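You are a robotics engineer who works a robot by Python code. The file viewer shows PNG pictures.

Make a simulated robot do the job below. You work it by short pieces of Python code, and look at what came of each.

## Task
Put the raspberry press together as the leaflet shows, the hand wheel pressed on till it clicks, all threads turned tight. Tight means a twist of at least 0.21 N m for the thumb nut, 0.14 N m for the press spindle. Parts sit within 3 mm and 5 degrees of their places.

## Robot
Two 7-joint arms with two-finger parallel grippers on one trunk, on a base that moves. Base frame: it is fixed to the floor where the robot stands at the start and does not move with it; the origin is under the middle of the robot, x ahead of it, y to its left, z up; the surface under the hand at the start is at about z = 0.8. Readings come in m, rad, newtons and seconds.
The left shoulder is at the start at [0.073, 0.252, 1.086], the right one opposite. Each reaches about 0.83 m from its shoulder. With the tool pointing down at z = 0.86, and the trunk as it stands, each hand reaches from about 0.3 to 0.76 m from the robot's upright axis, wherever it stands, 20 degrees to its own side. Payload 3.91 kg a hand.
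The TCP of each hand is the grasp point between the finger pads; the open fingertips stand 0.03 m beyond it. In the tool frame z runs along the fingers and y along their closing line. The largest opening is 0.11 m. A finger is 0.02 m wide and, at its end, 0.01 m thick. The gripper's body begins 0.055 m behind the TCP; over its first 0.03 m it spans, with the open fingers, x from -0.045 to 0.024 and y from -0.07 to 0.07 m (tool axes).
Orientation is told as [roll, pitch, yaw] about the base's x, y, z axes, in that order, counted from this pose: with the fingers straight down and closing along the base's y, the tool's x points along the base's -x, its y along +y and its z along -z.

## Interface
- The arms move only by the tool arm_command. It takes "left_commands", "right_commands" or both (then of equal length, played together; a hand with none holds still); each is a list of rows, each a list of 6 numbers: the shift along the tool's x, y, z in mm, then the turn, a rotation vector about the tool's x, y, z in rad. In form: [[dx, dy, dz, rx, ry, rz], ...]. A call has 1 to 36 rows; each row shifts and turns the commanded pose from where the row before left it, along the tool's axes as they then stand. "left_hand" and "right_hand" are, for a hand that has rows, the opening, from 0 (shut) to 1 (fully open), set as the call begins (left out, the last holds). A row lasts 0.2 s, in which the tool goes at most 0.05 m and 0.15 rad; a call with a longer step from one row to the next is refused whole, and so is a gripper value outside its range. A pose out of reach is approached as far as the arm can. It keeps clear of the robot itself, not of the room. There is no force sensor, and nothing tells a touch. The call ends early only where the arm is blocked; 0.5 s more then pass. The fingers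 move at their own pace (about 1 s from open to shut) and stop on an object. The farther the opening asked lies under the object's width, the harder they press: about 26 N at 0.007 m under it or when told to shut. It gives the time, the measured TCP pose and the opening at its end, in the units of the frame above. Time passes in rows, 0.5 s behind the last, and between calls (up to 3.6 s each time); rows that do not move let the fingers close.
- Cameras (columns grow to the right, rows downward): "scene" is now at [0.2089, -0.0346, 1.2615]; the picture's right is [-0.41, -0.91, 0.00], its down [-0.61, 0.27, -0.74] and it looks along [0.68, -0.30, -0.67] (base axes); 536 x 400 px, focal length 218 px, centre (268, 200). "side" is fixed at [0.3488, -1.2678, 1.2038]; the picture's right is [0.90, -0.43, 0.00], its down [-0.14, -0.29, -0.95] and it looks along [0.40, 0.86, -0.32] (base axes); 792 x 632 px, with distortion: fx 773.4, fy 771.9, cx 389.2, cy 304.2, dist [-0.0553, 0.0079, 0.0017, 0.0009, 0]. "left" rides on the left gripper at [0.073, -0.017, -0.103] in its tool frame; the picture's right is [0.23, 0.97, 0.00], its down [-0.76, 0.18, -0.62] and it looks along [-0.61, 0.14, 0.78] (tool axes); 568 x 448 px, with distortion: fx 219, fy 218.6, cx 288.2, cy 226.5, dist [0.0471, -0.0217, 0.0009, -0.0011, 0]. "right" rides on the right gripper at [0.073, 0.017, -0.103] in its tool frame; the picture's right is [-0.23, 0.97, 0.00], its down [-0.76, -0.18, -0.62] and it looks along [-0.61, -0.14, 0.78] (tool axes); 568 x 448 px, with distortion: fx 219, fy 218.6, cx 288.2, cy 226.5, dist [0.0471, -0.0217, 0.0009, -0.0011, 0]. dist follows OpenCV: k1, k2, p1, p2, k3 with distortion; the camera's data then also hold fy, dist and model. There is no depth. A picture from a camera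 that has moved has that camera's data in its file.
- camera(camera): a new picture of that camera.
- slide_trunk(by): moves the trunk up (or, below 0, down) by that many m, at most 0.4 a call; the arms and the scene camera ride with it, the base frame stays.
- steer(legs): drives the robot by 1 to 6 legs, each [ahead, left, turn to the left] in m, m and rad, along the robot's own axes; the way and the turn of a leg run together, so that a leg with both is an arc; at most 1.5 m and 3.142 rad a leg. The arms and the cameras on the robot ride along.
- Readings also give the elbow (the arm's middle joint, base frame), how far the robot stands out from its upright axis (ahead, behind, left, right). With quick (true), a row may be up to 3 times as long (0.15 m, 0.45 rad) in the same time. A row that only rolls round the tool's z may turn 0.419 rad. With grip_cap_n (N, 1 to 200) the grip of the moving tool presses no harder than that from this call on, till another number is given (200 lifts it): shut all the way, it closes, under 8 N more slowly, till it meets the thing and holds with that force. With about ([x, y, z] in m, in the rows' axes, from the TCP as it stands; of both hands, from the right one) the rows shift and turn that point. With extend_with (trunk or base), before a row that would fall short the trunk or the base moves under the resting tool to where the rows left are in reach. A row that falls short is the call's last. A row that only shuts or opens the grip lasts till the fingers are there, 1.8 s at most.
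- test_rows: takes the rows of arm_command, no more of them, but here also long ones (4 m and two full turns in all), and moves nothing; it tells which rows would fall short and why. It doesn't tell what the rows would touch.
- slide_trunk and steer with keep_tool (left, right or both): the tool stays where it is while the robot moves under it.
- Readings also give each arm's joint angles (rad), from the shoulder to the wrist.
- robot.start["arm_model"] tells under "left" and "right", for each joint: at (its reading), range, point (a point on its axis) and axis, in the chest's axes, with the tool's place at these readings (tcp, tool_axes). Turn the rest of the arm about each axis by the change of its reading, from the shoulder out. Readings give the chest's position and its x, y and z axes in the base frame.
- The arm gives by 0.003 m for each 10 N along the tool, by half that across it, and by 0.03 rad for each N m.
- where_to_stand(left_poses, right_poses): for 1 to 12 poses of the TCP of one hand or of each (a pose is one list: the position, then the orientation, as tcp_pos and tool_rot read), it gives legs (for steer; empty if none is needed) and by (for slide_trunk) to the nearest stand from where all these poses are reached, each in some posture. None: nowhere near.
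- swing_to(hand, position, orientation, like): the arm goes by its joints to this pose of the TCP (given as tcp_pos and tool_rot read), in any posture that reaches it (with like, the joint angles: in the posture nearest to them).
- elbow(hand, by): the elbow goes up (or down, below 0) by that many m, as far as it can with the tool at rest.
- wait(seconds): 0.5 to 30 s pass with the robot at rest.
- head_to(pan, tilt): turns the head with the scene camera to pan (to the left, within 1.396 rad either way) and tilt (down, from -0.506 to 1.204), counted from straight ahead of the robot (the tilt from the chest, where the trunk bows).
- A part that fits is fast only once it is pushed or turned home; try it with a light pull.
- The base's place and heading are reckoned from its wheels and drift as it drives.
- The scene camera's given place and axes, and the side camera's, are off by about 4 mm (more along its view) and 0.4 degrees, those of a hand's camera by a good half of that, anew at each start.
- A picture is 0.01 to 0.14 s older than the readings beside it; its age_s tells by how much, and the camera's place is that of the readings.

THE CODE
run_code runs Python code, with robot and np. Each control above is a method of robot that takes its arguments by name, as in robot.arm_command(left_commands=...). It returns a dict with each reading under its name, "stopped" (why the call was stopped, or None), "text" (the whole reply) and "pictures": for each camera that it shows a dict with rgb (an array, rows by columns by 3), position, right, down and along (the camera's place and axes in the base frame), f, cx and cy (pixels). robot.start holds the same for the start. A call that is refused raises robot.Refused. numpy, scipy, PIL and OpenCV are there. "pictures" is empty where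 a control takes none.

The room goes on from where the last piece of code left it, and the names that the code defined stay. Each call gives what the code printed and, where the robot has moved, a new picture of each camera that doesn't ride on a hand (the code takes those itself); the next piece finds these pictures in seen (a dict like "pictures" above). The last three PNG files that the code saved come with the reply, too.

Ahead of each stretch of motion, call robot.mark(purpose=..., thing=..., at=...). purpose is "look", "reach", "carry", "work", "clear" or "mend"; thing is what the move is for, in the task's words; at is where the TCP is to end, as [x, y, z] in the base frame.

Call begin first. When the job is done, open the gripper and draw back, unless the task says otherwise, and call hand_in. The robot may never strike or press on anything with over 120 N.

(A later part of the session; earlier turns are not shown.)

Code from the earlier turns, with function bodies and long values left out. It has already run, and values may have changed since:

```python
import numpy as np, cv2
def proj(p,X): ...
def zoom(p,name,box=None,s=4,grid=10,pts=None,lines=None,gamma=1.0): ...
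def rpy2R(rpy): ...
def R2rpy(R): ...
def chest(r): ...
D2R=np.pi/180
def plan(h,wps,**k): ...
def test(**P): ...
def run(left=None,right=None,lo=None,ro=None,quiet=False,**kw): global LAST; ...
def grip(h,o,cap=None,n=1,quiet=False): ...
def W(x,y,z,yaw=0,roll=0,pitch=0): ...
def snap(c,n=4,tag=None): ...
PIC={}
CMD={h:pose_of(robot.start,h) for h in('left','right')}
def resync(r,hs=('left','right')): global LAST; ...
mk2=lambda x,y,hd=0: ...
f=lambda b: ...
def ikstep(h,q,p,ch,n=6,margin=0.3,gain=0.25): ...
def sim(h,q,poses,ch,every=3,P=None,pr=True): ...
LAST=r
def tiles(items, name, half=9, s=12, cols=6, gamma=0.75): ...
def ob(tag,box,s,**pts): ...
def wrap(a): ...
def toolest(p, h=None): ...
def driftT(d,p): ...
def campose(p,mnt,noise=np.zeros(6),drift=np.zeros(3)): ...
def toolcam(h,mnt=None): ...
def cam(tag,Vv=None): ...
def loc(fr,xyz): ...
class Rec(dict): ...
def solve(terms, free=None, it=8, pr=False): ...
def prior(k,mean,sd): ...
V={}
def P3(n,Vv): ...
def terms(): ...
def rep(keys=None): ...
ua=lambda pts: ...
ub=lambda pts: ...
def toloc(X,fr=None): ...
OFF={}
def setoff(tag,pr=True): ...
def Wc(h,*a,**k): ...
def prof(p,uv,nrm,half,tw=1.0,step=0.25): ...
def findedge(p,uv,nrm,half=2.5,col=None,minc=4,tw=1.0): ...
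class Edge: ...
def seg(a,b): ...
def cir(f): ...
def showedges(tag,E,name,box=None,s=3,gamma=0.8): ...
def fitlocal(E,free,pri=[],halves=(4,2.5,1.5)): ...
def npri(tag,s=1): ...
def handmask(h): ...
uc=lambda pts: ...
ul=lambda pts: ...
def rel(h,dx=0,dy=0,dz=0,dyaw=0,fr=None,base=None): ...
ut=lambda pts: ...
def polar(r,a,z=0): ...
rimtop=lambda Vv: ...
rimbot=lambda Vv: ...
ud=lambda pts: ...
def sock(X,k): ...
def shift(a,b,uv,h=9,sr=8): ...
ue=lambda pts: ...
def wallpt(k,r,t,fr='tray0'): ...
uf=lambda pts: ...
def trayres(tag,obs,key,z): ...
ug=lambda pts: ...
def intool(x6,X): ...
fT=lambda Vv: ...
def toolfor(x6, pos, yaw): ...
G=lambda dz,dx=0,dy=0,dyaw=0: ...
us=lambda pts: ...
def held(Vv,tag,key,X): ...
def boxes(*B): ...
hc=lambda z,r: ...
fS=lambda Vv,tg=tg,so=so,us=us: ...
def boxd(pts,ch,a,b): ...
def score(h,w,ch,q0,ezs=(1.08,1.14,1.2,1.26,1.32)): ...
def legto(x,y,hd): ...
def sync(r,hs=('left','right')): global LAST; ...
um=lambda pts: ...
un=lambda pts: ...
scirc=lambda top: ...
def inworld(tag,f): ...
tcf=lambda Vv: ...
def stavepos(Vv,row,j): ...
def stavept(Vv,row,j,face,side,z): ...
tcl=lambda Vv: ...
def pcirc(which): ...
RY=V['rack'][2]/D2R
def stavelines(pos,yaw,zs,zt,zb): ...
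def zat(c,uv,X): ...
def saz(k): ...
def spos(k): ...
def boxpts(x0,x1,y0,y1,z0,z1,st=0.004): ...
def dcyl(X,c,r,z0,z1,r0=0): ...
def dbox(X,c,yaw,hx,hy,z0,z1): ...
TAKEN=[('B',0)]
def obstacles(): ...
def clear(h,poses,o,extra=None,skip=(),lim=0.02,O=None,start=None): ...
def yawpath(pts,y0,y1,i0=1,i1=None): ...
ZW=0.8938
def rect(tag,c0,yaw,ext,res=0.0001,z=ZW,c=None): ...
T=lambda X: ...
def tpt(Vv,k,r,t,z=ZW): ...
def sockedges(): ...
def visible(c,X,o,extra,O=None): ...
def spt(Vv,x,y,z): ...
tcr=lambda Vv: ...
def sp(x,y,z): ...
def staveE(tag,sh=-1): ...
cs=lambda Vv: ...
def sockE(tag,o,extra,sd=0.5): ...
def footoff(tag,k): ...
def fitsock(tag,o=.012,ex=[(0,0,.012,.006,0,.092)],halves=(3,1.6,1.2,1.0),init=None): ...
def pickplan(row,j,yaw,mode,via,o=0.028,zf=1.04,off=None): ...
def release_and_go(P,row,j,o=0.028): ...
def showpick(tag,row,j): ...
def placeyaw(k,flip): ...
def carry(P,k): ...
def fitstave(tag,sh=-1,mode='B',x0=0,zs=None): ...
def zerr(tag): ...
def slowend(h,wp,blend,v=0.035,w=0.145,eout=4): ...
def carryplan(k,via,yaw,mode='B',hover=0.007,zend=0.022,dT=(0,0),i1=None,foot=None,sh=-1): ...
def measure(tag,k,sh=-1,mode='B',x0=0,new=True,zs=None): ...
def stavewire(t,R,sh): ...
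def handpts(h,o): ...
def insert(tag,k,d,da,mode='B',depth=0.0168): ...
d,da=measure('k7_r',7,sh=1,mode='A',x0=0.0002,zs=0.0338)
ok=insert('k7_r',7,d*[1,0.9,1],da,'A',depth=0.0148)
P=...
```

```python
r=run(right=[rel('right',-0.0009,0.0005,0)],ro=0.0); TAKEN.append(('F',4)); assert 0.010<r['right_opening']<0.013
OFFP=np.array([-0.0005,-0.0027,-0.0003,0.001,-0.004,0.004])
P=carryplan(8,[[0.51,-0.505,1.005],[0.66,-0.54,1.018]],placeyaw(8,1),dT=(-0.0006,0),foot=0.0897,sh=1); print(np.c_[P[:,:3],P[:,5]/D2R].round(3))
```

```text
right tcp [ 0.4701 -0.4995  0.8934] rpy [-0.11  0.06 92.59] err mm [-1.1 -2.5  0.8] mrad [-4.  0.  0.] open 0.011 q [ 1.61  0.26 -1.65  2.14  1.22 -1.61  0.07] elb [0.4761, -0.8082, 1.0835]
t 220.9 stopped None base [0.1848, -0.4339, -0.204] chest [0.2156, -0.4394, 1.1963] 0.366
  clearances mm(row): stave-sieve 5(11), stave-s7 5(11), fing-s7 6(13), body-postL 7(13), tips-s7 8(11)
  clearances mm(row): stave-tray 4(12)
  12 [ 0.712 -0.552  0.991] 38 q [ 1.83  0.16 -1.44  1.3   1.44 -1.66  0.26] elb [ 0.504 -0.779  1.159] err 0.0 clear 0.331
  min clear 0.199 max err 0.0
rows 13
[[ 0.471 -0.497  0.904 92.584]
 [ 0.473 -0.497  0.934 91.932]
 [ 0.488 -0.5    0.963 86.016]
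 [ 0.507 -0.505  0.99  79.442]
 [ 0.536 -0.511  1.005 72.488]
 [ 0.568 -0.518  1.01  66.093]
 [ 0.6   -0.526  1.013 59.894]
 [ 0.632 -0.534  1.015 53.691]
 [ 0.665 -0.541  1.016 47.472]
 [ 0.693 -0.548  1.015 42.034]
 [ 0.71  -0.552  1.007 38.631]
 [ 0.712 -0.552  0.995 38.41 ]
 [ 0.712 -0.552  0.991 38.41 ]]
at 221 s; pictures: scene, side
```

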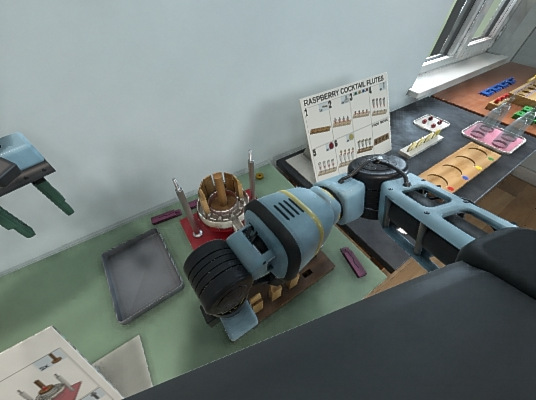

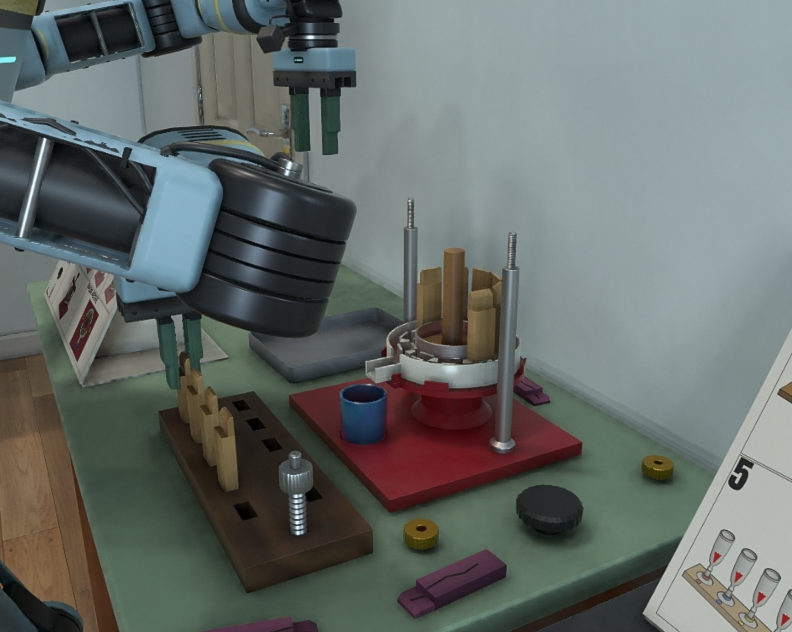

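```python
def carryplan(k,via,yaw,mode='B',hover=0.007,zend=0.022,dT=(0,0),i1=None,foot=None,sh=-1,v=0.03,eout=6):
    sp_=spos(k); foot=foot or (0.0892 if mode=='B' else 0.106)
    u=np.array([np.cos(saz(k)),np.sin(saz(k))]); xy=sp_-(0.003*u if mode=='A' else 0)-(rpy2R([0,0,yaw*D2R])@[dT[0],dT[1],0])[:2]
    g=W(xy[0],xy[1],ZW+foot+hover,yaw)-OFFP; c0=CMD['right'][:3]
    pts=[c0,c0+[0,0,0.04]]+list(via)+[g[:3]+[0,0,zend],g[:3]]
    wp=yawpath(pts,CMD['right'][5]/D2R,g[5]/D2R,1,len(pts)-2 if i1 is None else i1)
    for i,w_ in enumerate(wp): w_[3:5]=CMD['right'][3:5] if i<2 else g[3:5]
    P=plan('right',wp[1:],v=v,w=0.145,blend=[0.01]+[0.05]*len(via)+[0.012],eout=eout)
    Pe=np.r_[P,[P[-1]-[0,0,hover+0.014,0,0,0]]]
    OFF['right']=OFFP.copy(); S={'stave':boxpts(-.012,.012,-.006,.006,foot-.09,foot)+[dT[0],sh*0.003*(mode=='A'),0]}
    clear('right',Pe,0.012 if mode=='B' else 0.006,S,skip=[('stave','rack'),('stave','tray')],lim=0.015)
    clear('right',P,0.012,S,O={'tray':obstacles()['tray']},lim=0.015)
    sim('right',np.array(LAST['right_joint angles']),P,chest(LAST),every=99); print('rows',len(P)); return P
P=carryplan(8,[[0.51,-0.505,1.005],[0.66,-0.54,1.018]],placeyaw(8,1),dT=(-0.0006,0),foot=0.0897,sh=1); print(np.c_[P[:,:3],P[:,5]/D2R].round(3)[-7:])
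r=carry(P,8); d,da=measure('k8_r',8,sh=1,x0=-0.0006,zs=0.018)
```

```text
clearances mm(row): stave-sieve 5(14), stave-s7 5(13), fing-s7 6(16), body-postL 7(16), tips-s7 8(13)
  clearances mm(row): stave-tray 4(15)
  15 [ 0.712 -0.552  0.991] 38 q [ 1.84  0.16 -1.44  1.3   1.44 -1.66  0.26] elb [ 0.504 -0.779  1.159] err 0.0 clear 0.331
  min clear 0.198 max err 0.0
rows 16
[[ 0.648 -0.537  1.016 50.646]
 [ 0.673 -0.543  1.016 45.872]
 [ 0.693 -0.548  1.015 41.975]
 [ 0.708 -0.551  1.011 39.085]
 [ 0.712 -0.552  1.    38.41 ]
 [ 0.712 -0.552  0.993 38.41 ]
 [ 0.712 -0.552  0.991 38.41 ]]
right tcp [ 0.7101 -0.5543  0.9922] rpy [ 0.06  0.29 38.45] err mm [-1.5 -2.1  1.4] mrad [2. 1. 1.] open 0.011 q [ 1.81  0.16 -1.4   1.3   1.41 -1.68  0.26] elb [0.5038, -0.7803, 1.1556]
t 224.5 stopped None base [0.1848, -0.4339, -0.204] chest [0.2156, -0.4394, 1.1963] 0.366
n [5, 5, 8, 3] rms [0.08, 0.29, 0.9, 0.03]
stT [-1.4 -0.2 17.9  0.3 -4.2 -0.3]
k8_r n 76 rms 0.26 noise [ 0.5  1.4 -0.6  0.6 -0.1 -0.4] tool [ 0.712  -0.5545  0.9904] [ 0.09  0.29 38.73] off [ 0.5 -2.4 -0.4]
foot-socket world mm [1.54 0.67 7.04] radial,tang [-0.44 -1.62] dyaw 0.11 lean mrad [-1.5  0.5]
at 225 s; pictures: scene, side, a.png
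```

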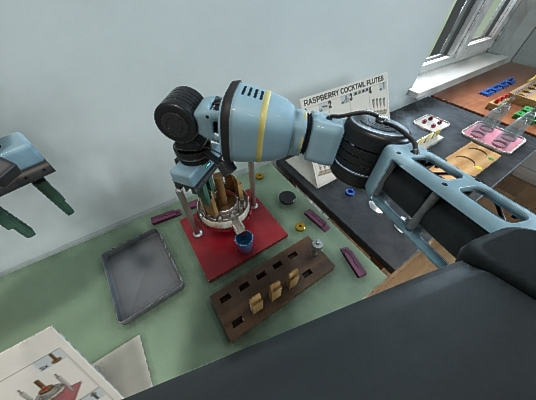

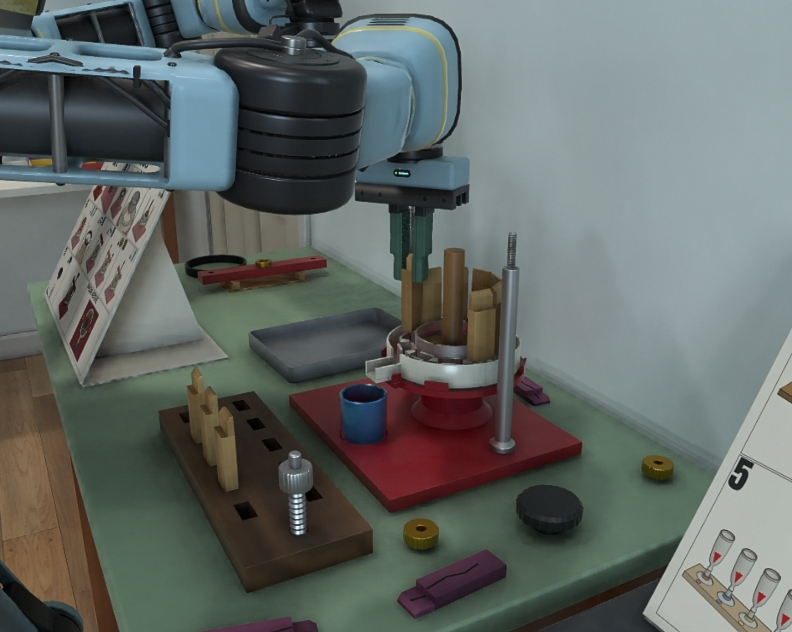

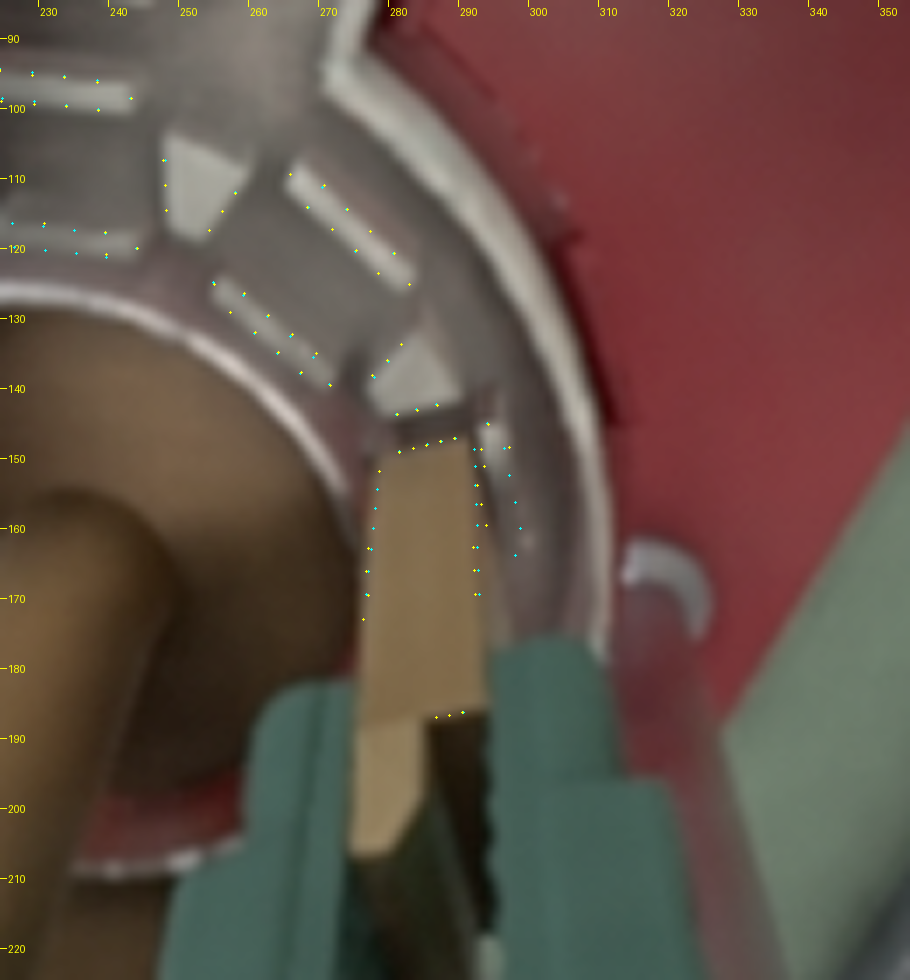

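```python
V['stT'][4]+=0.002; d,da=footoff('k8_r',8)
ok=insert('k8_r',8,d,da)
if ok:
    OFFR=np.array([0.0,-0.0045,0.0,-0.002,-0.001,0.003])
    P=pickplan('F',3,RY+90,'B',[[0.51,-0.548,0.99]],o=0.024,zf=1.02); print(np.c_[P[:,:3],P[:,5]/D2R].round(3)); test(right=P)
```

```text
foot-socket world mm [1.42 0.58 7.04] radial,tang [-0.44 -1.47] dyaw 0.11 lean mrad [-3.1 -0.8]
err before [-1.6 -1.7  0.2  2.2  1.5  1.4] after [-1.9 -3.  -0.4  5.2 -1.   2. ]
k8_r2 n 75 rms 0.35 noise [ 0.3  1.9 -0.2  0.8  0.  -1.5] tool [ 0.7101 -0.5559  0.9786] [ 0.28  0.14 38.7 ] off [-0.1 -3.1 -0.6]
foot-socket world mm [-0.54 -0.37 -4.74] radial,tang [0.05 0.65] dyaw 0.08 lean mrad [-3.2  3.4]
end err [-1.1 -2.5 -0.9  2.4  3.1  0.5]
k8_r3 n 66 rms 0.31 noise [ 0.2  2.   0.1  0.7  0.1 -1. ] tool [ 0.7108 -0.5553  0.9661] [ 0.11  0.38 38.65] off [ 0.7 -2.5 -0.8]
foot-socket world mm [  0.09  -0.2  -17.23] radial,tang [-0.21  0.05] dyaw 0.02 lean mrad [-4.6 -1.5]
OK
  clearances mm(row): tips-s8 5(1), fing-F3 5(12), tips-F3 5(12), fing-s8 6(0), body-postL 7(0), fing-s7 7(0), tips-s7 9(0), fing-stem 13(0)
  12 [ 0.474 -0.546  0.892] 93 q [ 1.61  0.41 -1.64  2.21  1.22 -1.59 -0.01] elb [ 0.455 -0.854  1.086] err 0.0 clear 0.245
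  min clear 0.245 max err 0.0
rows 13
[[ 0.71  -0.553  0.978 38.41 ]
 [ 0.709 -0.553  1.007 38.658]
 [ 0.682 -0.552  1.016 44.392]
 [ 0.65  -0.551  1.011 51.053]
 [ 0.618 -0.551  1.006 57.714]
 [ 0.587 -0.55   1.002 64.375]
 [ 0.555 -0.549  0.997 71.039]
 [ 0.524 -0.548  0.989 77.918]
 [ 0.497 -0.547  0.973 85.019]
 [ 0.477 -0.547  0.948 91.356]
 [ 0.474 -0.546  0.918 92.584]
 [ 0.474 -0.546  0.898 92.584]
 [ 0.474 -0.546  0.892 92.584]]
right 13 every row is in reach
at 227 s; pictures: scene, side, a.png
```

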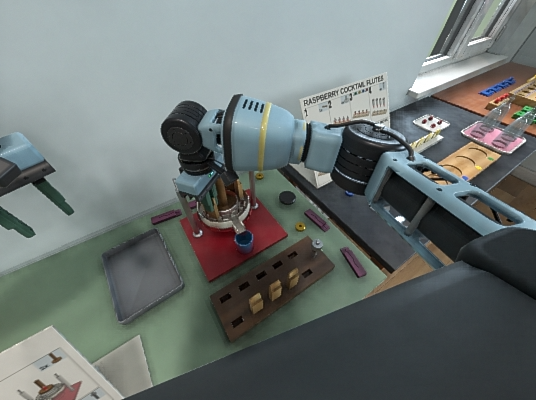

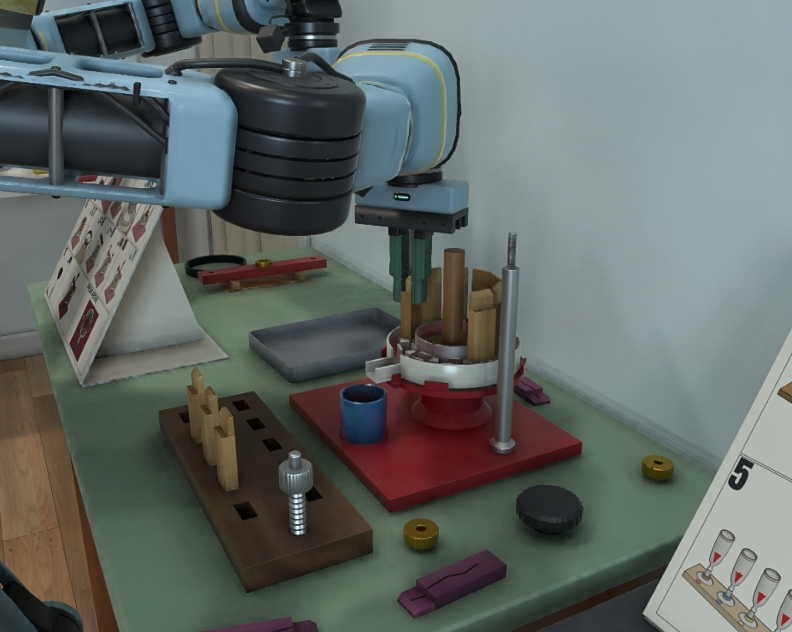

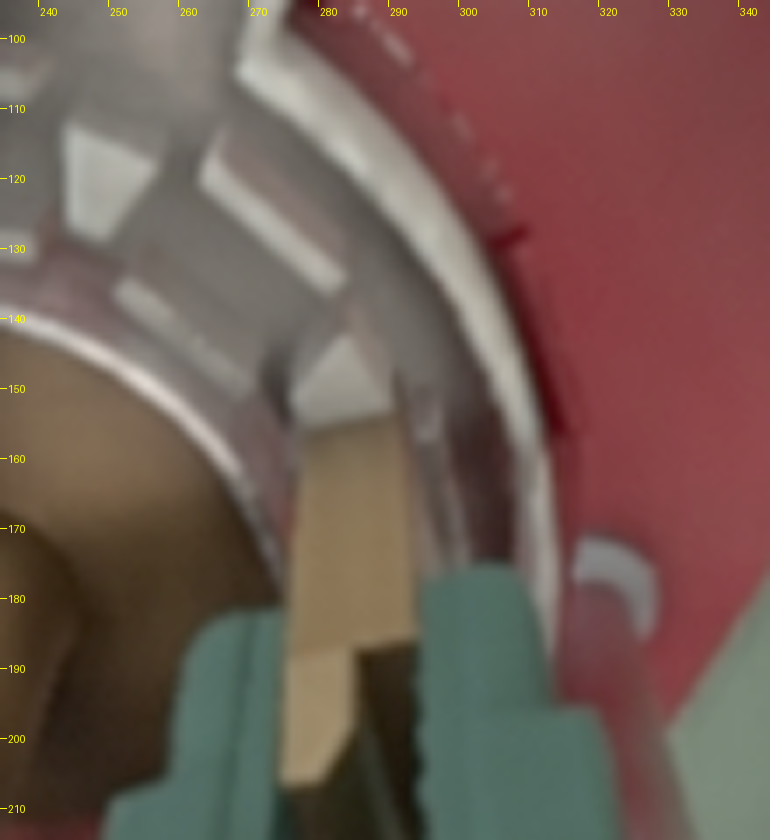

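```python
P=pickplan('F',3,RY+90,'B',[[0.51,-0.548,0.995]],o=0.024,zf=1.034)
r=release_and_go(P,'F',3,o=0.024); showpick('f3_r0','F',3)
snap('side',tag='f3_side'); zoom(PIC['f3_side'],'b.png',(390,220,530,380),6,10,gamma=0.7)
```

```text
clearances mm(row): fing-F3 5(12), tips-F3 5(12), tips-s8 6(0), fing-s8 6(0), body-postL 7(0), fing-s7 8(0), tips-s7 9(0), fing-stem 13(0)
  12 [ 0.474 -0.546  0.892] 93 q [ 1.62  0.41 -1.64  2.21  1.22 -1.59 -0.01] elb [ 0.456 -0.854  1.088] err 0.0 clear 0.245
  min clear 0.245 max err 0.0
rows 13
right tcp [ 0.4725 -0.5494  0.8912] rpy [ 0.17  0.23 92.42] err mm [-1.2 -3.1 -0.8] mrad [ 1.  3. -3.] open 0.0241 q [ 1.58  0.42 -1.62  2.22  1.2  -1.62 -0.02] elb [0.4517, -0.8529, 1.0784]
t 230.3 stopped None base [0.1848, -0.4339, -0.204] chest [0.2157, -0.4394, 1.1962] 0.366
tool-stave mm [-0.1 -1.1] z 0.8902
at 230 s; pictures: scene, side, a.png, b.png
```

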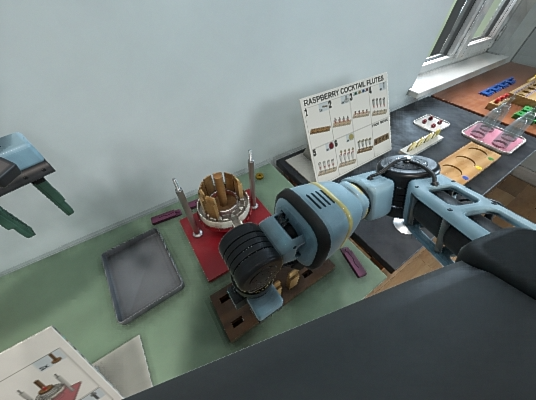

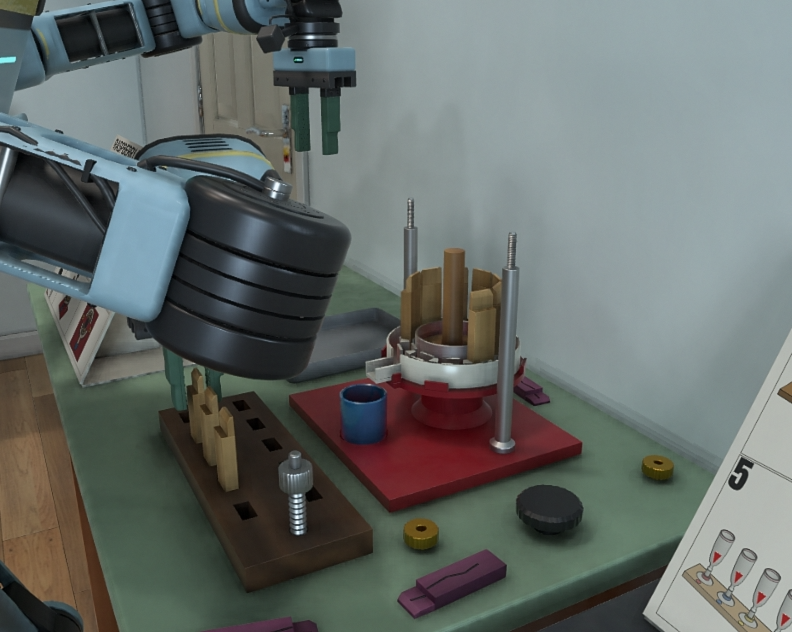

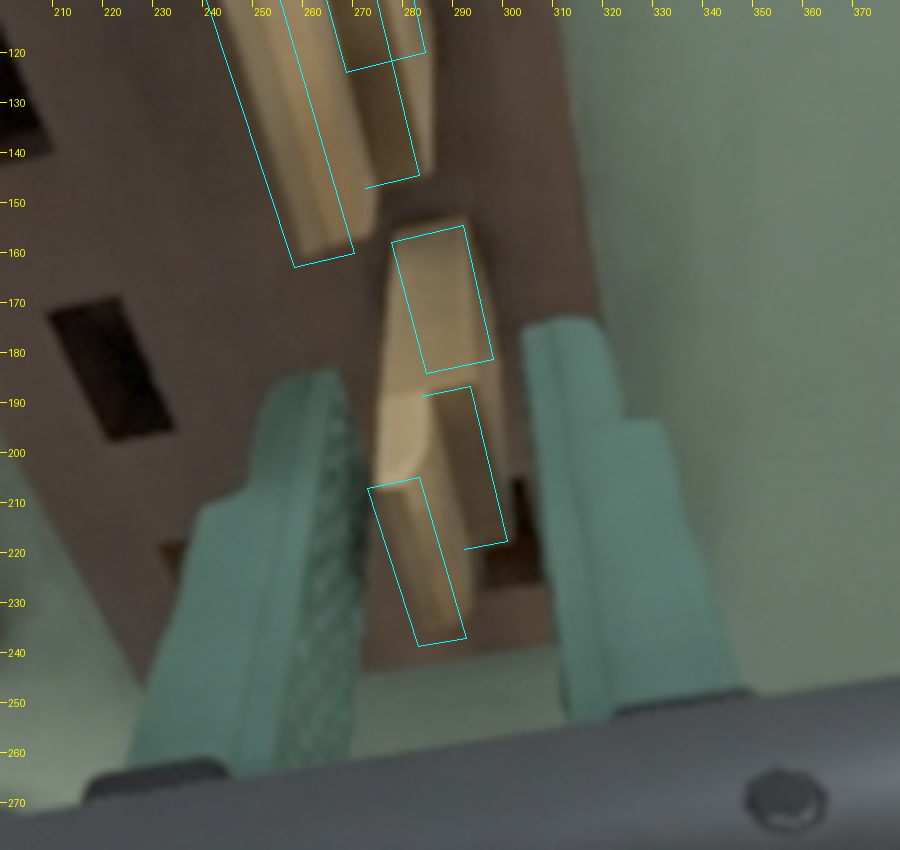

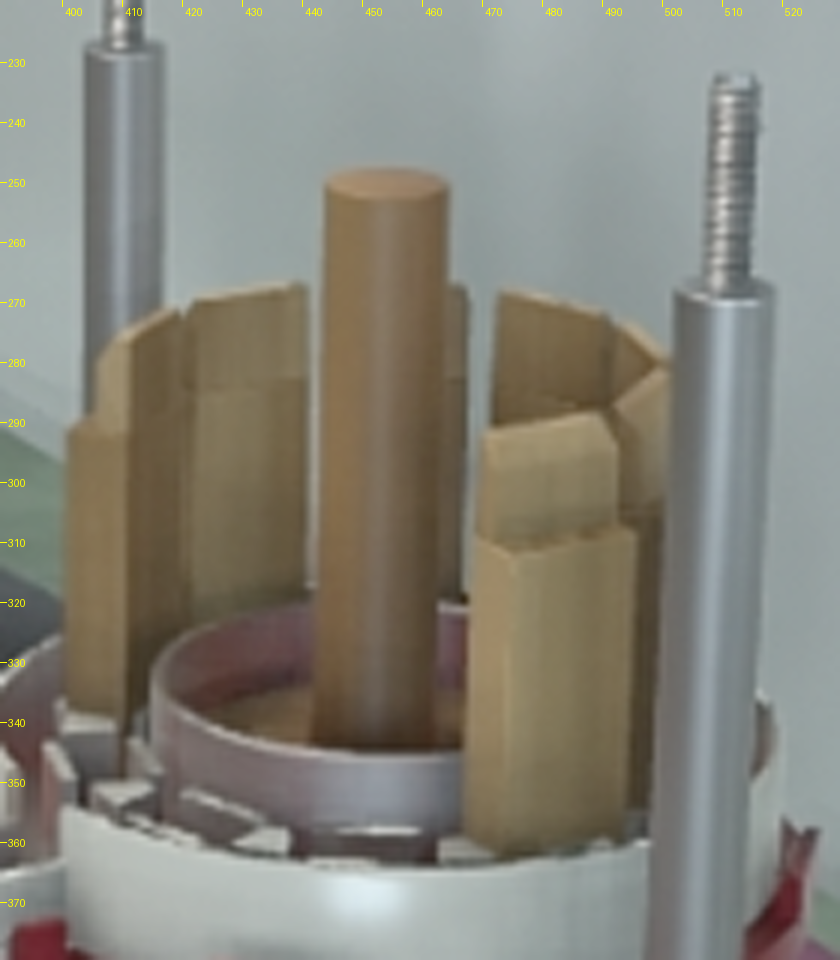

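```python
r=run(right=[rel('right',-0.0005,0.0005,0)],ro=0.0); TAKEN.append(('F',3)); assert 0.010<r['right_opening']<0.013
OFFP=np.array([0.0003,-0.0027,-0.0005,0.002,0.001,0.004])
P=carryplan(9,[[0.51,-0.552,1.005],[0.65,-0.578,1.016]],placeyaw(9,1),dT=(-0.001,0),foot=0.0877,sh=1); print(np.c_[P[:,:3],P[:,5]/D2R].round(3)[-7:])
r=carry(P,9); d,da=measure('k9_r',9,sh=1,x0=-0.001,zs=0.016)
```

```text
right tcp [ 0.4715 -0.5482  0.8913] rpy [ 0.17  0.23 92.42] err mm [-1.7 -2.4 -0.7] mrad [ 1.  3. -3.] open 0.0114 q [ 1.58  0.42 -1.62  2.22  1.2  -1.62 -0.02] elb [0.4535, -0.8563, 1.0785]
t 230.9 stopped None base [0.1848, -0.4339, -0.204] chest [0.2157, -0.4394, 1.1962] 0.366
  clearances mm(row): stave-spout 2(15), stave-sieve 5(13), stave-s8 5(12), fing-s8 6(15), tips-s8 8(12)
  clearances mm(row): stave-tray 4(14)
  14 [ 0.693 -0.579  0.989] 74 q [ 1.82  0.27 -1.44  1.44  1.45 -1.66 -0.34] elb [ 0.493 -0.813  1.155] err 0.0 clear 0.342
  min clear 0.245 max err 0.0
rows 15
[[ 0.627 -0.573  1.014 78.951]
 [ 0.653 -0.577  1.014 77.185]
 [ 0.674 -0.579  1.013 75.741]
 [ 0.69  -0.579  1.009 74.671]
 [ 0.693 -0.579  0.998 74.41 ]
 [ 0.693 -0.579  0.991 74.41 ]
 [ 0.693 -0.579  0.989 74.41 ]]
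right tcp [ 0.692  -0.5805  0.9895] rpy [-0.29  0.11 74.54] err mm [-1.4 -1.1  0.5] mrad [-3.  3.  2.] open 0.0114 q [ 1.8   0.27 -1.41  1.45  1.42 -1.68 -0.34] elb [0.4935, -0.8158, 1.1521]
t 234.4 stopped None base [0.1848, -0.4339, -0.204] chest [0.2158, -0.4394, 1.1958] 0.367
n [5, 7, 6, 3] rms [0.69, 0.53, 0.77, 0.07]
stT [-0.8 -0.2 16.   1.8 -6.4 -0.2]
k9_r n 32 rms 0.24 noise [ 0.2  0.4  0.2  0.1  0.  -0.2] tool [ 0.6934 -0.5819  0.9888] [-0.3   0.08 74.79] off [ 0.  -2.5 -0.2]
foot-socket world mm [0.46 0.17 7.26] radial,tang [-0.4  -0.29] dyaw 0.17 lean mrad [8.2 2.9]
at 234 s; pictures: scene, side, a.png
```

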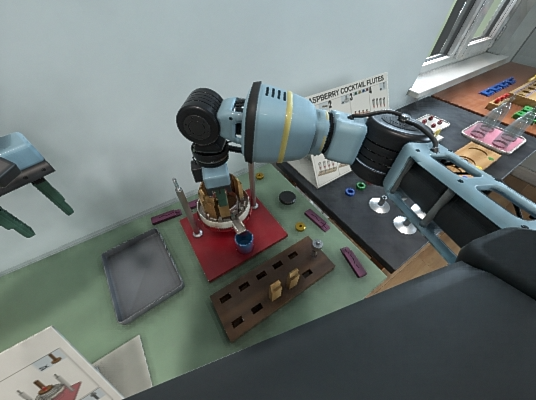

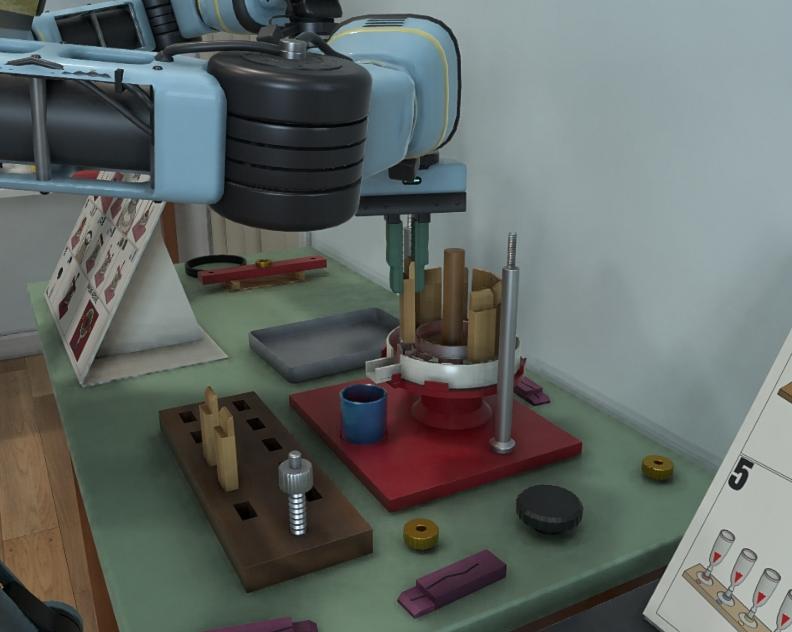

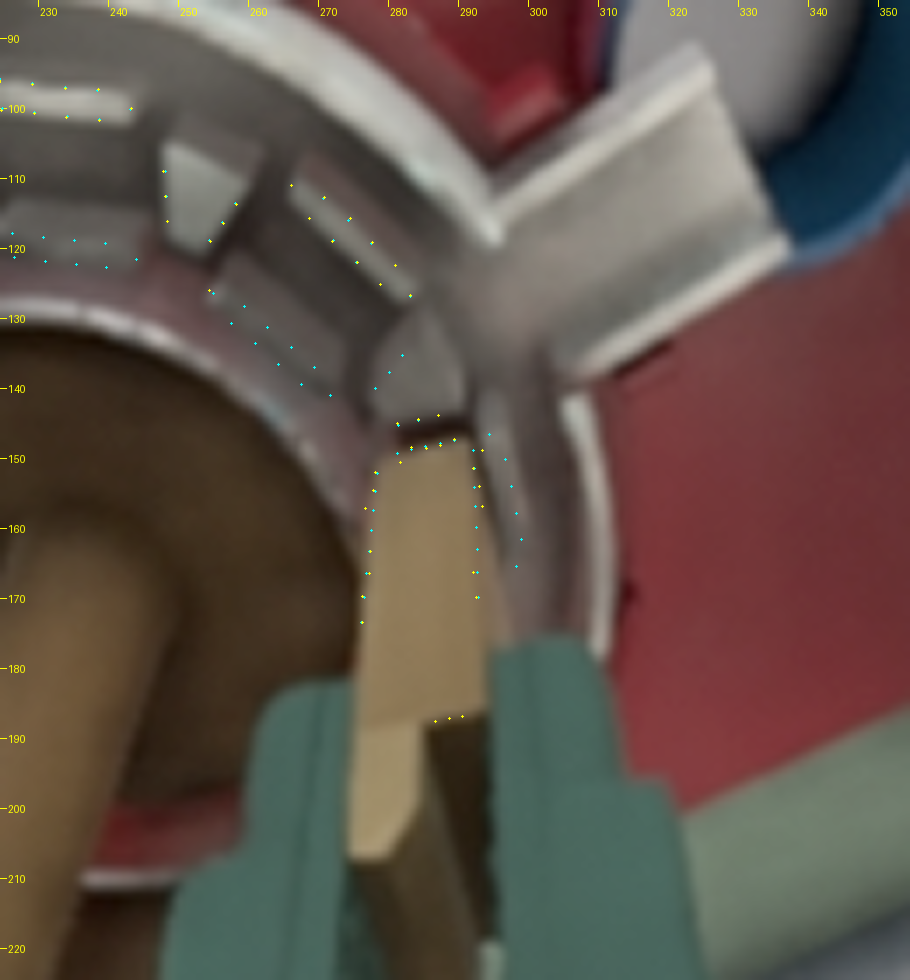

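```python
V['stT'][4]+=0.003; d,da=footoff('k9_r',9)
ok=insert('k9_r',9,d,da)
if ok:
    OFFR=np.array([0.0003,-0.0052,-0.0005,0.0,0.001,0.003])
    P=pickplan('F',2,RY+90,'B',[[0.51,-0.595,0.995]],o=0.024,zf=1.032); print(np.c_[P[:,:3],P[:,5]/D2R].round(3))
```

```text
foot-socket world mm [ 0.4  -0.04  7.26] radial,tang [-0.4  -0.07] dyaw 0.17 lean mrad [7.4 0. ]
err before [-1.8 -0.7 -0.4 -3.4  2.6  2.3] after [-1.8 -1.2 -0.7 -3.1  4.1  3.9]
k9_r2 n 27 rms 0.22 noise [ 0.1  0.7  0.   0.2  0.1 -0.2] tool [ 0.6929 -0.582   0.9766] [-0.29  0.17 74.89] off [-0.1 -2.6 -0.7]
foot-socket world mm [-0.19 -0.29 -4.98] radial,tang [0.11 0.33] dyaw 0.26 lean mrad [ 6.7 -1.4]
end err [-2.3 -1.1 -0.5 -3.3  3.3  3.6]
k9_r3 n 29 rms 0.21 noise [ 0.9  0.5  0.3  0.1 -0.1 -0.1] tool [ 0.6933 -0.5821  0.9648] [-0.31  0.12 74.88] off [ 0.3 -2.8 -0.1]
foot-socket world mm [  0.3   -0.36 -16.73] radial,tang [-0.38  0.27] dyaw 0.25 lean mrad [ 7.3 -0.7]
OK
  clearances mm(row): fing-s9 5(0), tips-s9 5(0), fing-F2 6(12), tips-F2 6(12), fing-s8 7(0), tips-s8 9(0), fing-stem 14(0)
  12 [ 0.476 -0.596  0.892] 93 q [ 1.59  0.58 -1.6   2.27  1.21 -1.59 -0.12] elb [ 0.424 -0.9    1.088] err 0.0 clear 0.293
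  min clear 0.293 max err 0.0
rows 13
[[ 0.693 -0.579  0.976 74.41 ]
 [ 0.693 -0.579  1.005 74.41 ]
 [ 0.678 -0.581  1.028 75.528]
 [ 0.647 -0.583  1.023 77.883]
 [ 0.615 -0.586  1.016 80.233]
 [ 0.584 -0.589  1.01  82.582]
 [ 0.553 -0.591  1.004 84.934]
 [ 0.523 -0.594  0.994 87.377]
 [ 0.497 -0.595  0.975 89.894]
 [ 0.479 -0.595  0.948 92.131]
 [ 0.476 -0.596  0.918 92.584]
 [ 0.476 -0.596  0.899 92.584]
 [ 0.476 -0.596  0.892 92.584]]
at 236 s; pictures: scene, side, a.png
```

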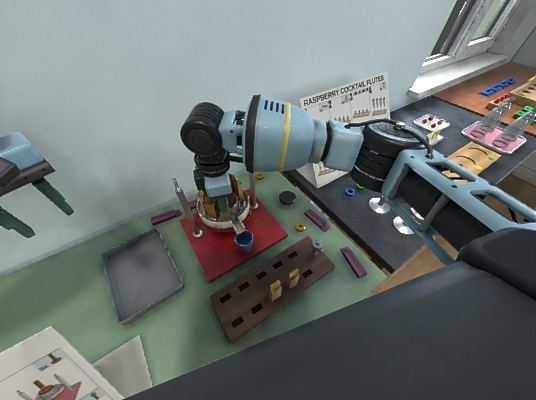

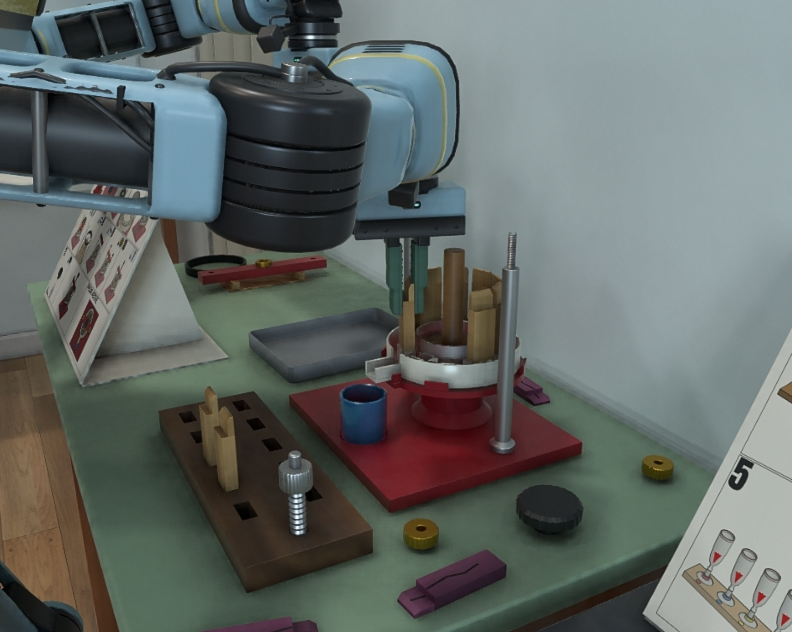

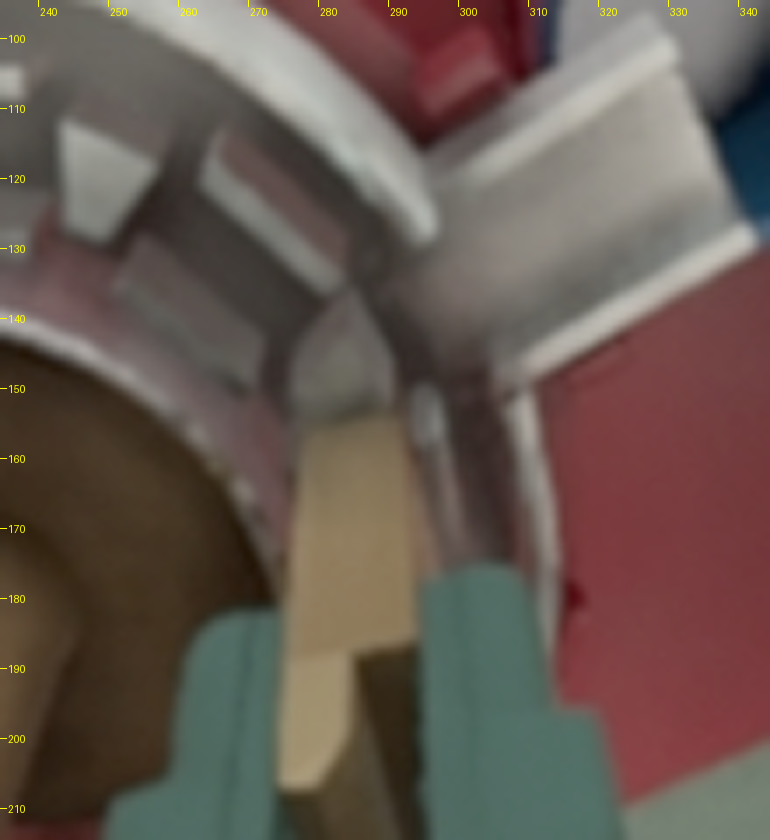

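```python
r=release_and_go(P,'F',2,o=0.024); showpick('f2_r0','F',2)
V['rim']=np.array([0.0725,0.897])
rimf=cir(lambda Vv:(np.r_[Vv['tray'][:2],Vv['rim'][1]],Vv['rim'][0]))
def rimE(tag,o,extra):
    c=cam(tag); ts=V['tray'][2]+np.linspace(0.25,2*np.pi-0.25,90); X=rimf(V,ts); uv=proj(c,X); H,Wd=PIC[tag]['rgb'].shape[:2]
    out=(X[:,:2]-V['tray'][:2]); out/=np.linalg.norm(out,axis=1)[:,None]; face=(out*(X-c['position'])[:,:2]).sum(1)
    ok=visible(c,X,o,extra)&(face>0.002)&(uv[:,0]>6)&(uv[:,1]>6)&(uv[:,0]<Wd-6)&(uv[:,1]<H-6)
    return [Edge(tag,rimf,ts[ok][i:i+6],col=(0,1,1),sd=0.4,minc=22) for i in range(0,ok.sum(),6)]
for tg in('k5_r','k6_r','k7_r','k8_r','k9_r','k3_r','k2_r'):
    E=rimE(tg,.012,[(0,0,.012,.006,0,.092)])
    for e in E: e.find(2)
    rr=np.concatenate([e.res() for e in E]) if E else np.zeros(0); print(tg,len(rr),rr.round(1))
```

```text
right tcp [ 0.4735 -0.595   0.8926] rpy [-0.29  0.06 92.59] err mm [-2.3  0.5  0.1] mrad [-5.  2.  0.] open 0.024 q [ 1.57  0.58 -1.58  2.28  1.19 -1.61 -0.12] elb [0.4227, -0.9023, 1.0814]
t 240.1 stopped None base [0.1848, -0.4339, -0.204] chest [0.2151, -0.44, 1.1958] 0.368
tool-stave mm [-0.5  2.3] z 0.8919
k5_r 24 [-0.2 -0.2 -0.1 -0.1 -0.2 -0.  -0.   0.  -0.  -0.3 -0.3 -0.1 -0.4 -1.6 -1.  -0.7 -0.8 -1.2 -1.3 -1.  -0.8 -0.8 -0.8 -0.6]
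k6_r 15 [-0.5 -0.5 -0.1 -0.5 -0.2 -0.3 -0.3 -0.2 -0.  -1.6 -1.  -1.2 -1.1 -1.  -1.2]
k7_r 26 [-1.2 -1.2 -1.1 -1.2 -0.9 -0.9 -0.9 -0.9 -0.7 -0.6 -0.7 -0.8 -0.5 -0.7 -0.5 -0.5 -0.6 -0.4 -0.4 -0.2 -0.3 -0.4 -0.1 -0.2 -0.5 -0.4]
k8_r 19 [-0.9 -0.9 -0.9 -0.9 -0.9 -1.1 -1.3 -1.1 -0.8 -0.9 -0.5 -0.6 -0.6 -0.3 -0.4 -0.4 -0.5 -0.3 -0.4]
k9_r 16 [-0.9 -0.9 -1.  -0.8 -0.9 -1.1 -1.  -0.9 -0.8 -0.7 -0.6 -0.3 -0.1 -0.1 -0.3 -0.3]
k3_r 19 [-1.4 -1.6 -2.1 -0.4 -0.2 -0.9 -0.6 -0.4 -0.3 -0.2 -0.6 -0.1  0.  -0.3 -0.   0.1 -1.2 -1.1 -1.3]
k2_r 26 [-0.7 -0.6 -0.7 -0.5 -0.3 -0.2  0.  -0.5 -0.6 -0.2 -0.5 -0.2 -0.2 -0.4 -1.  -1.  -1.3 -1.2 -1.1 -1.1 -1.1 -1.3 -1.3 -1.3 -1.2 -1.3]
at 240 s; pictures: scene, side, a.png
```

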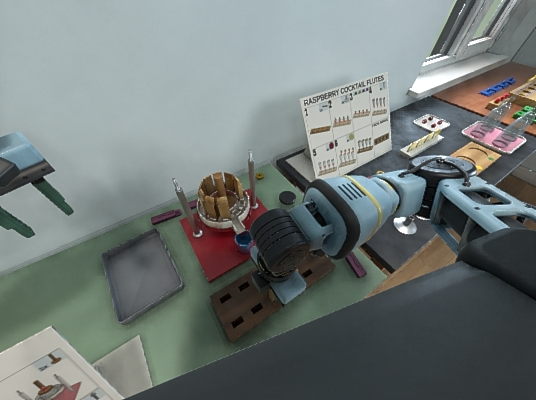

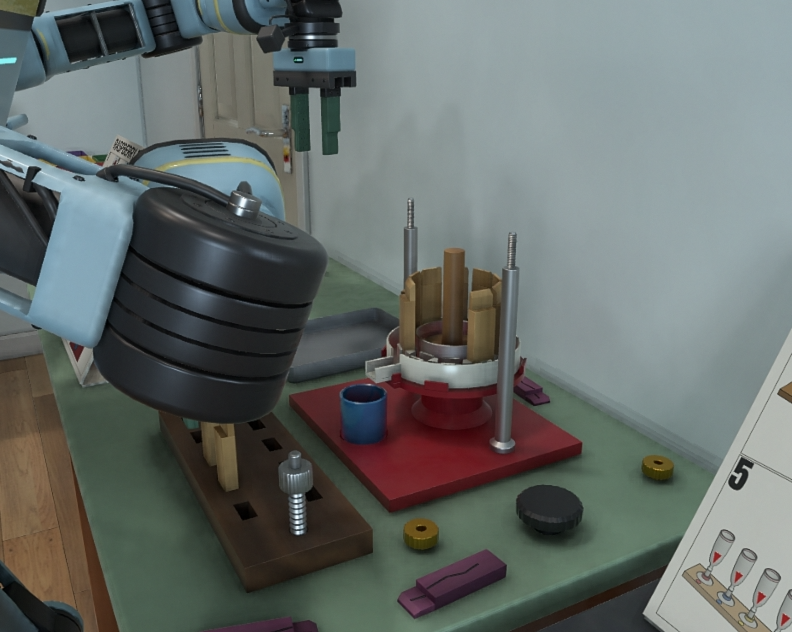

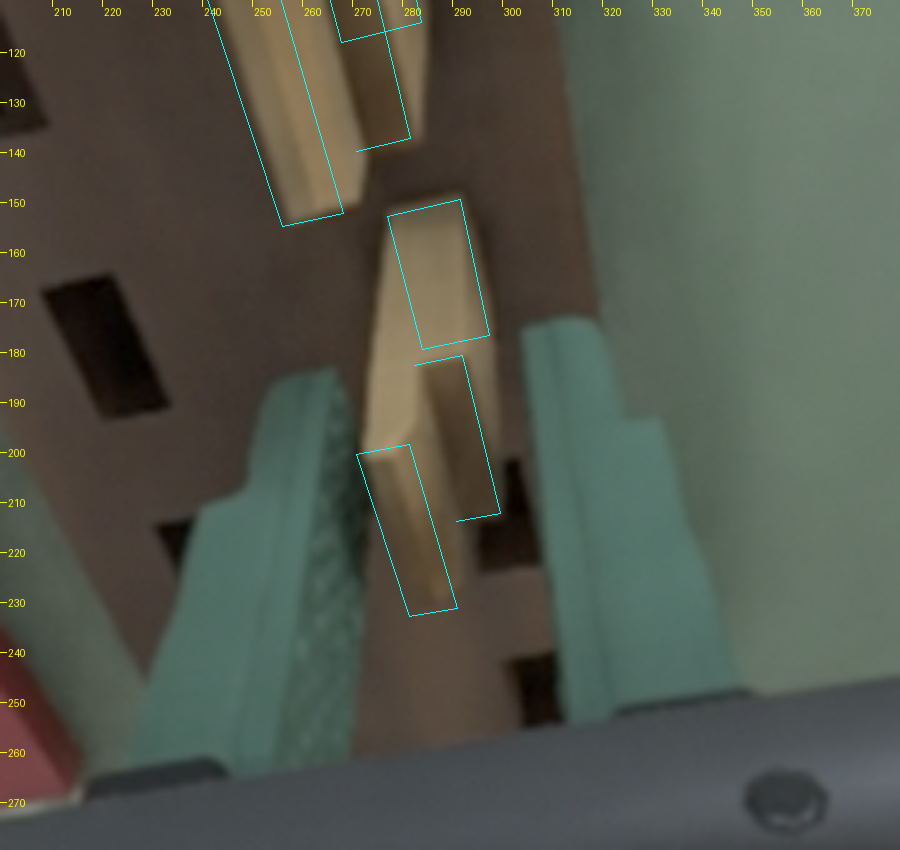

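```python
EE=[]
for tg in('k5_r','k6_r','k7_r','k8_r','k9_r','k3_r','k2_r'): EE+=rimE(tg,.012,[(0,0,.012,.006,0,.092)])
for e in EE: e.find(2)
solve(EE,free=['rim']); rep(['rim']); print(np.concatenate([e.res() for e in EE]).std())
def fitsock(tag,o=.012,ex=[(0,0,.012,.006,0,.092)],halves=(3,1.6,1.2,1.0),init=None):
    V['n_'+tag]=np.zeros(6)
    if init is not None: V['n_'+tag][:3]=init
    E=sockE(tag,o,ex)+rimE(tag,o,ex)
    for e in E: e.minc=14
    for hf in halves:
        for e in E: e.find(hf)
        solve(E+[npri(tag,1.5)],free=['n_'+tag],it=2)
    rr=np.concatenate([e.res() for e in E]); t,R=cam(tag)['tool']
    print(tag,'n',len(rr),'rms',rr.std().round(2),'noise',(V['n_'+tag]*1000).round(1),'tool',t,(R2rpy(R)/D2R).round(2),'off',((t-PIC[tag]['cmd'][PIC[tag]['cam']][:3])*1000).round(1))
    return E
r=grip('right',0.0); TAKEN.append(('F',2)); assert 0.010<r['right_opening']<0.013
OFFP=np.array([0.0,-0.0025,-0.0003,0.0,0.002,0.005])
P=carryplan(0,[[0.51,-0.598,1.005],[0.65,-0.620,1.016]],placeyaw(0,1),dT=(0.002,0),foot=0.0892,sh=1); print(np.c_[P[:,:3],P[:,5]/D2R].round(3)[-7:])
```

```text
rim [0.0719 0.8973] +- [0.  0.2]
0.2722835372427061
right tcp [ 0.4727 -0.5956  0.8928] rpy [-0.29  0.06 92.59] err mm [-3.1 -0.1  0.3] mrad [-5.  2.  0.] open 0.0113 q [ 1.57  0.58 -1.58  2.28  1.19 -1.61 -0.12] elb [0.4235, -0.9017, 1.0819]
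t 240.6 stopped None base [0.1848, -0.4339, -0.204] chest [0.215, -0.44, 1.1958] 0.368
  clearances mm(row): stave-spout 2(15), fing-s9 4(15), stave-sieve 5(13), tips-s9 5(12), stave-s9 5(12)
  clearances mm(row): stave-tray 4(14)
  14 [ 0.695 -0.609  0.99 ] 110 q [ 1.83  0.33 -1.43  1.45  1.46 -1.66 -1.01] elb [ 0.484 -0.833  1.157] err 0.0 clear 0.367
  min clear 0.294 max err 0.0
rows 15
[[  0.629  -0.616   1.014 105.884]
 [  0.655  -0.617   1.015 107.628]
 [  0.676  -0.613   1.014 109.048]
 [  0.691  -0.61    1.01  110.095]
 [  0.695  -0.609   1.    110.352]
 [  0.695  -0.609   0.993 110.352]
 [  0.695  -0.609   0.99  110.352]]
at 241 s; pictures: scene, side
```

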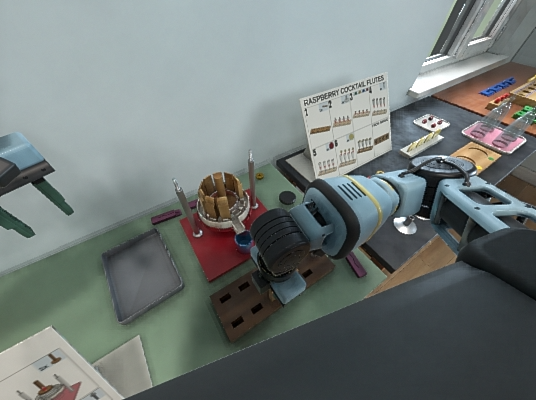

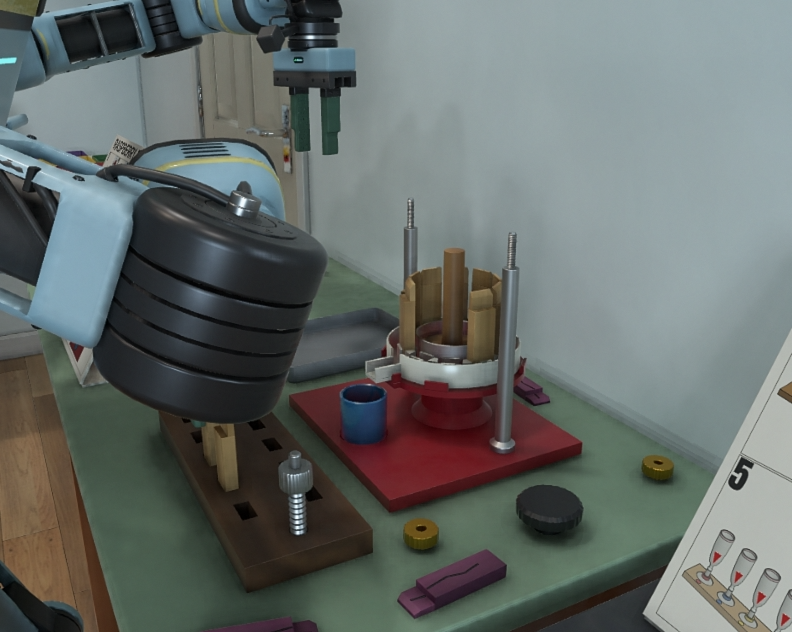

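```python
r=carry(P,0); d,da=measure('k0_r',0,sh=1,x0=0.002,zs=0.0175)
```

```text
right tcp [ 0.6933 -0.6084  0.9894] rpy [  0.    -0.06 110.24] err mm [-1.4  0.2 -0.9] mrad [ 0.  1. -2.] open 0.0113 q [ 1.81  0.33 -1.42  1.46  1.44 -1.67 -1.01] elb [0.4825, -0.8345, 1.1542]
t 244.0 stopped None base [0.1848, -0.4339, -0.204] chest [0.2155, -0.4398, 1.1963] 0.366
n [3, 4, 3, 3] rms [0.42, 0.35, 0.69, 0.02]
stT [ 2.3 -0.1 17.4  0.8 -1.2 -0. ]
k0_r n 36 rms 0.3 noise [ 0.8 -0.8 -0.1 -0.1 -0.1 -0.2] tool [ 0.6954 -0.6113  0.9893] [ -0.04   0.   110.44] off [ 0.6 -2.6 -1. ]
foot-socket world mm [ 0.89 -0.24  6.33] radial,tang [-0.75  0.54] dyaw -0.2 lean mrad [1.1 1.6]
at 244 s; pictures: scene, side, a.png
```

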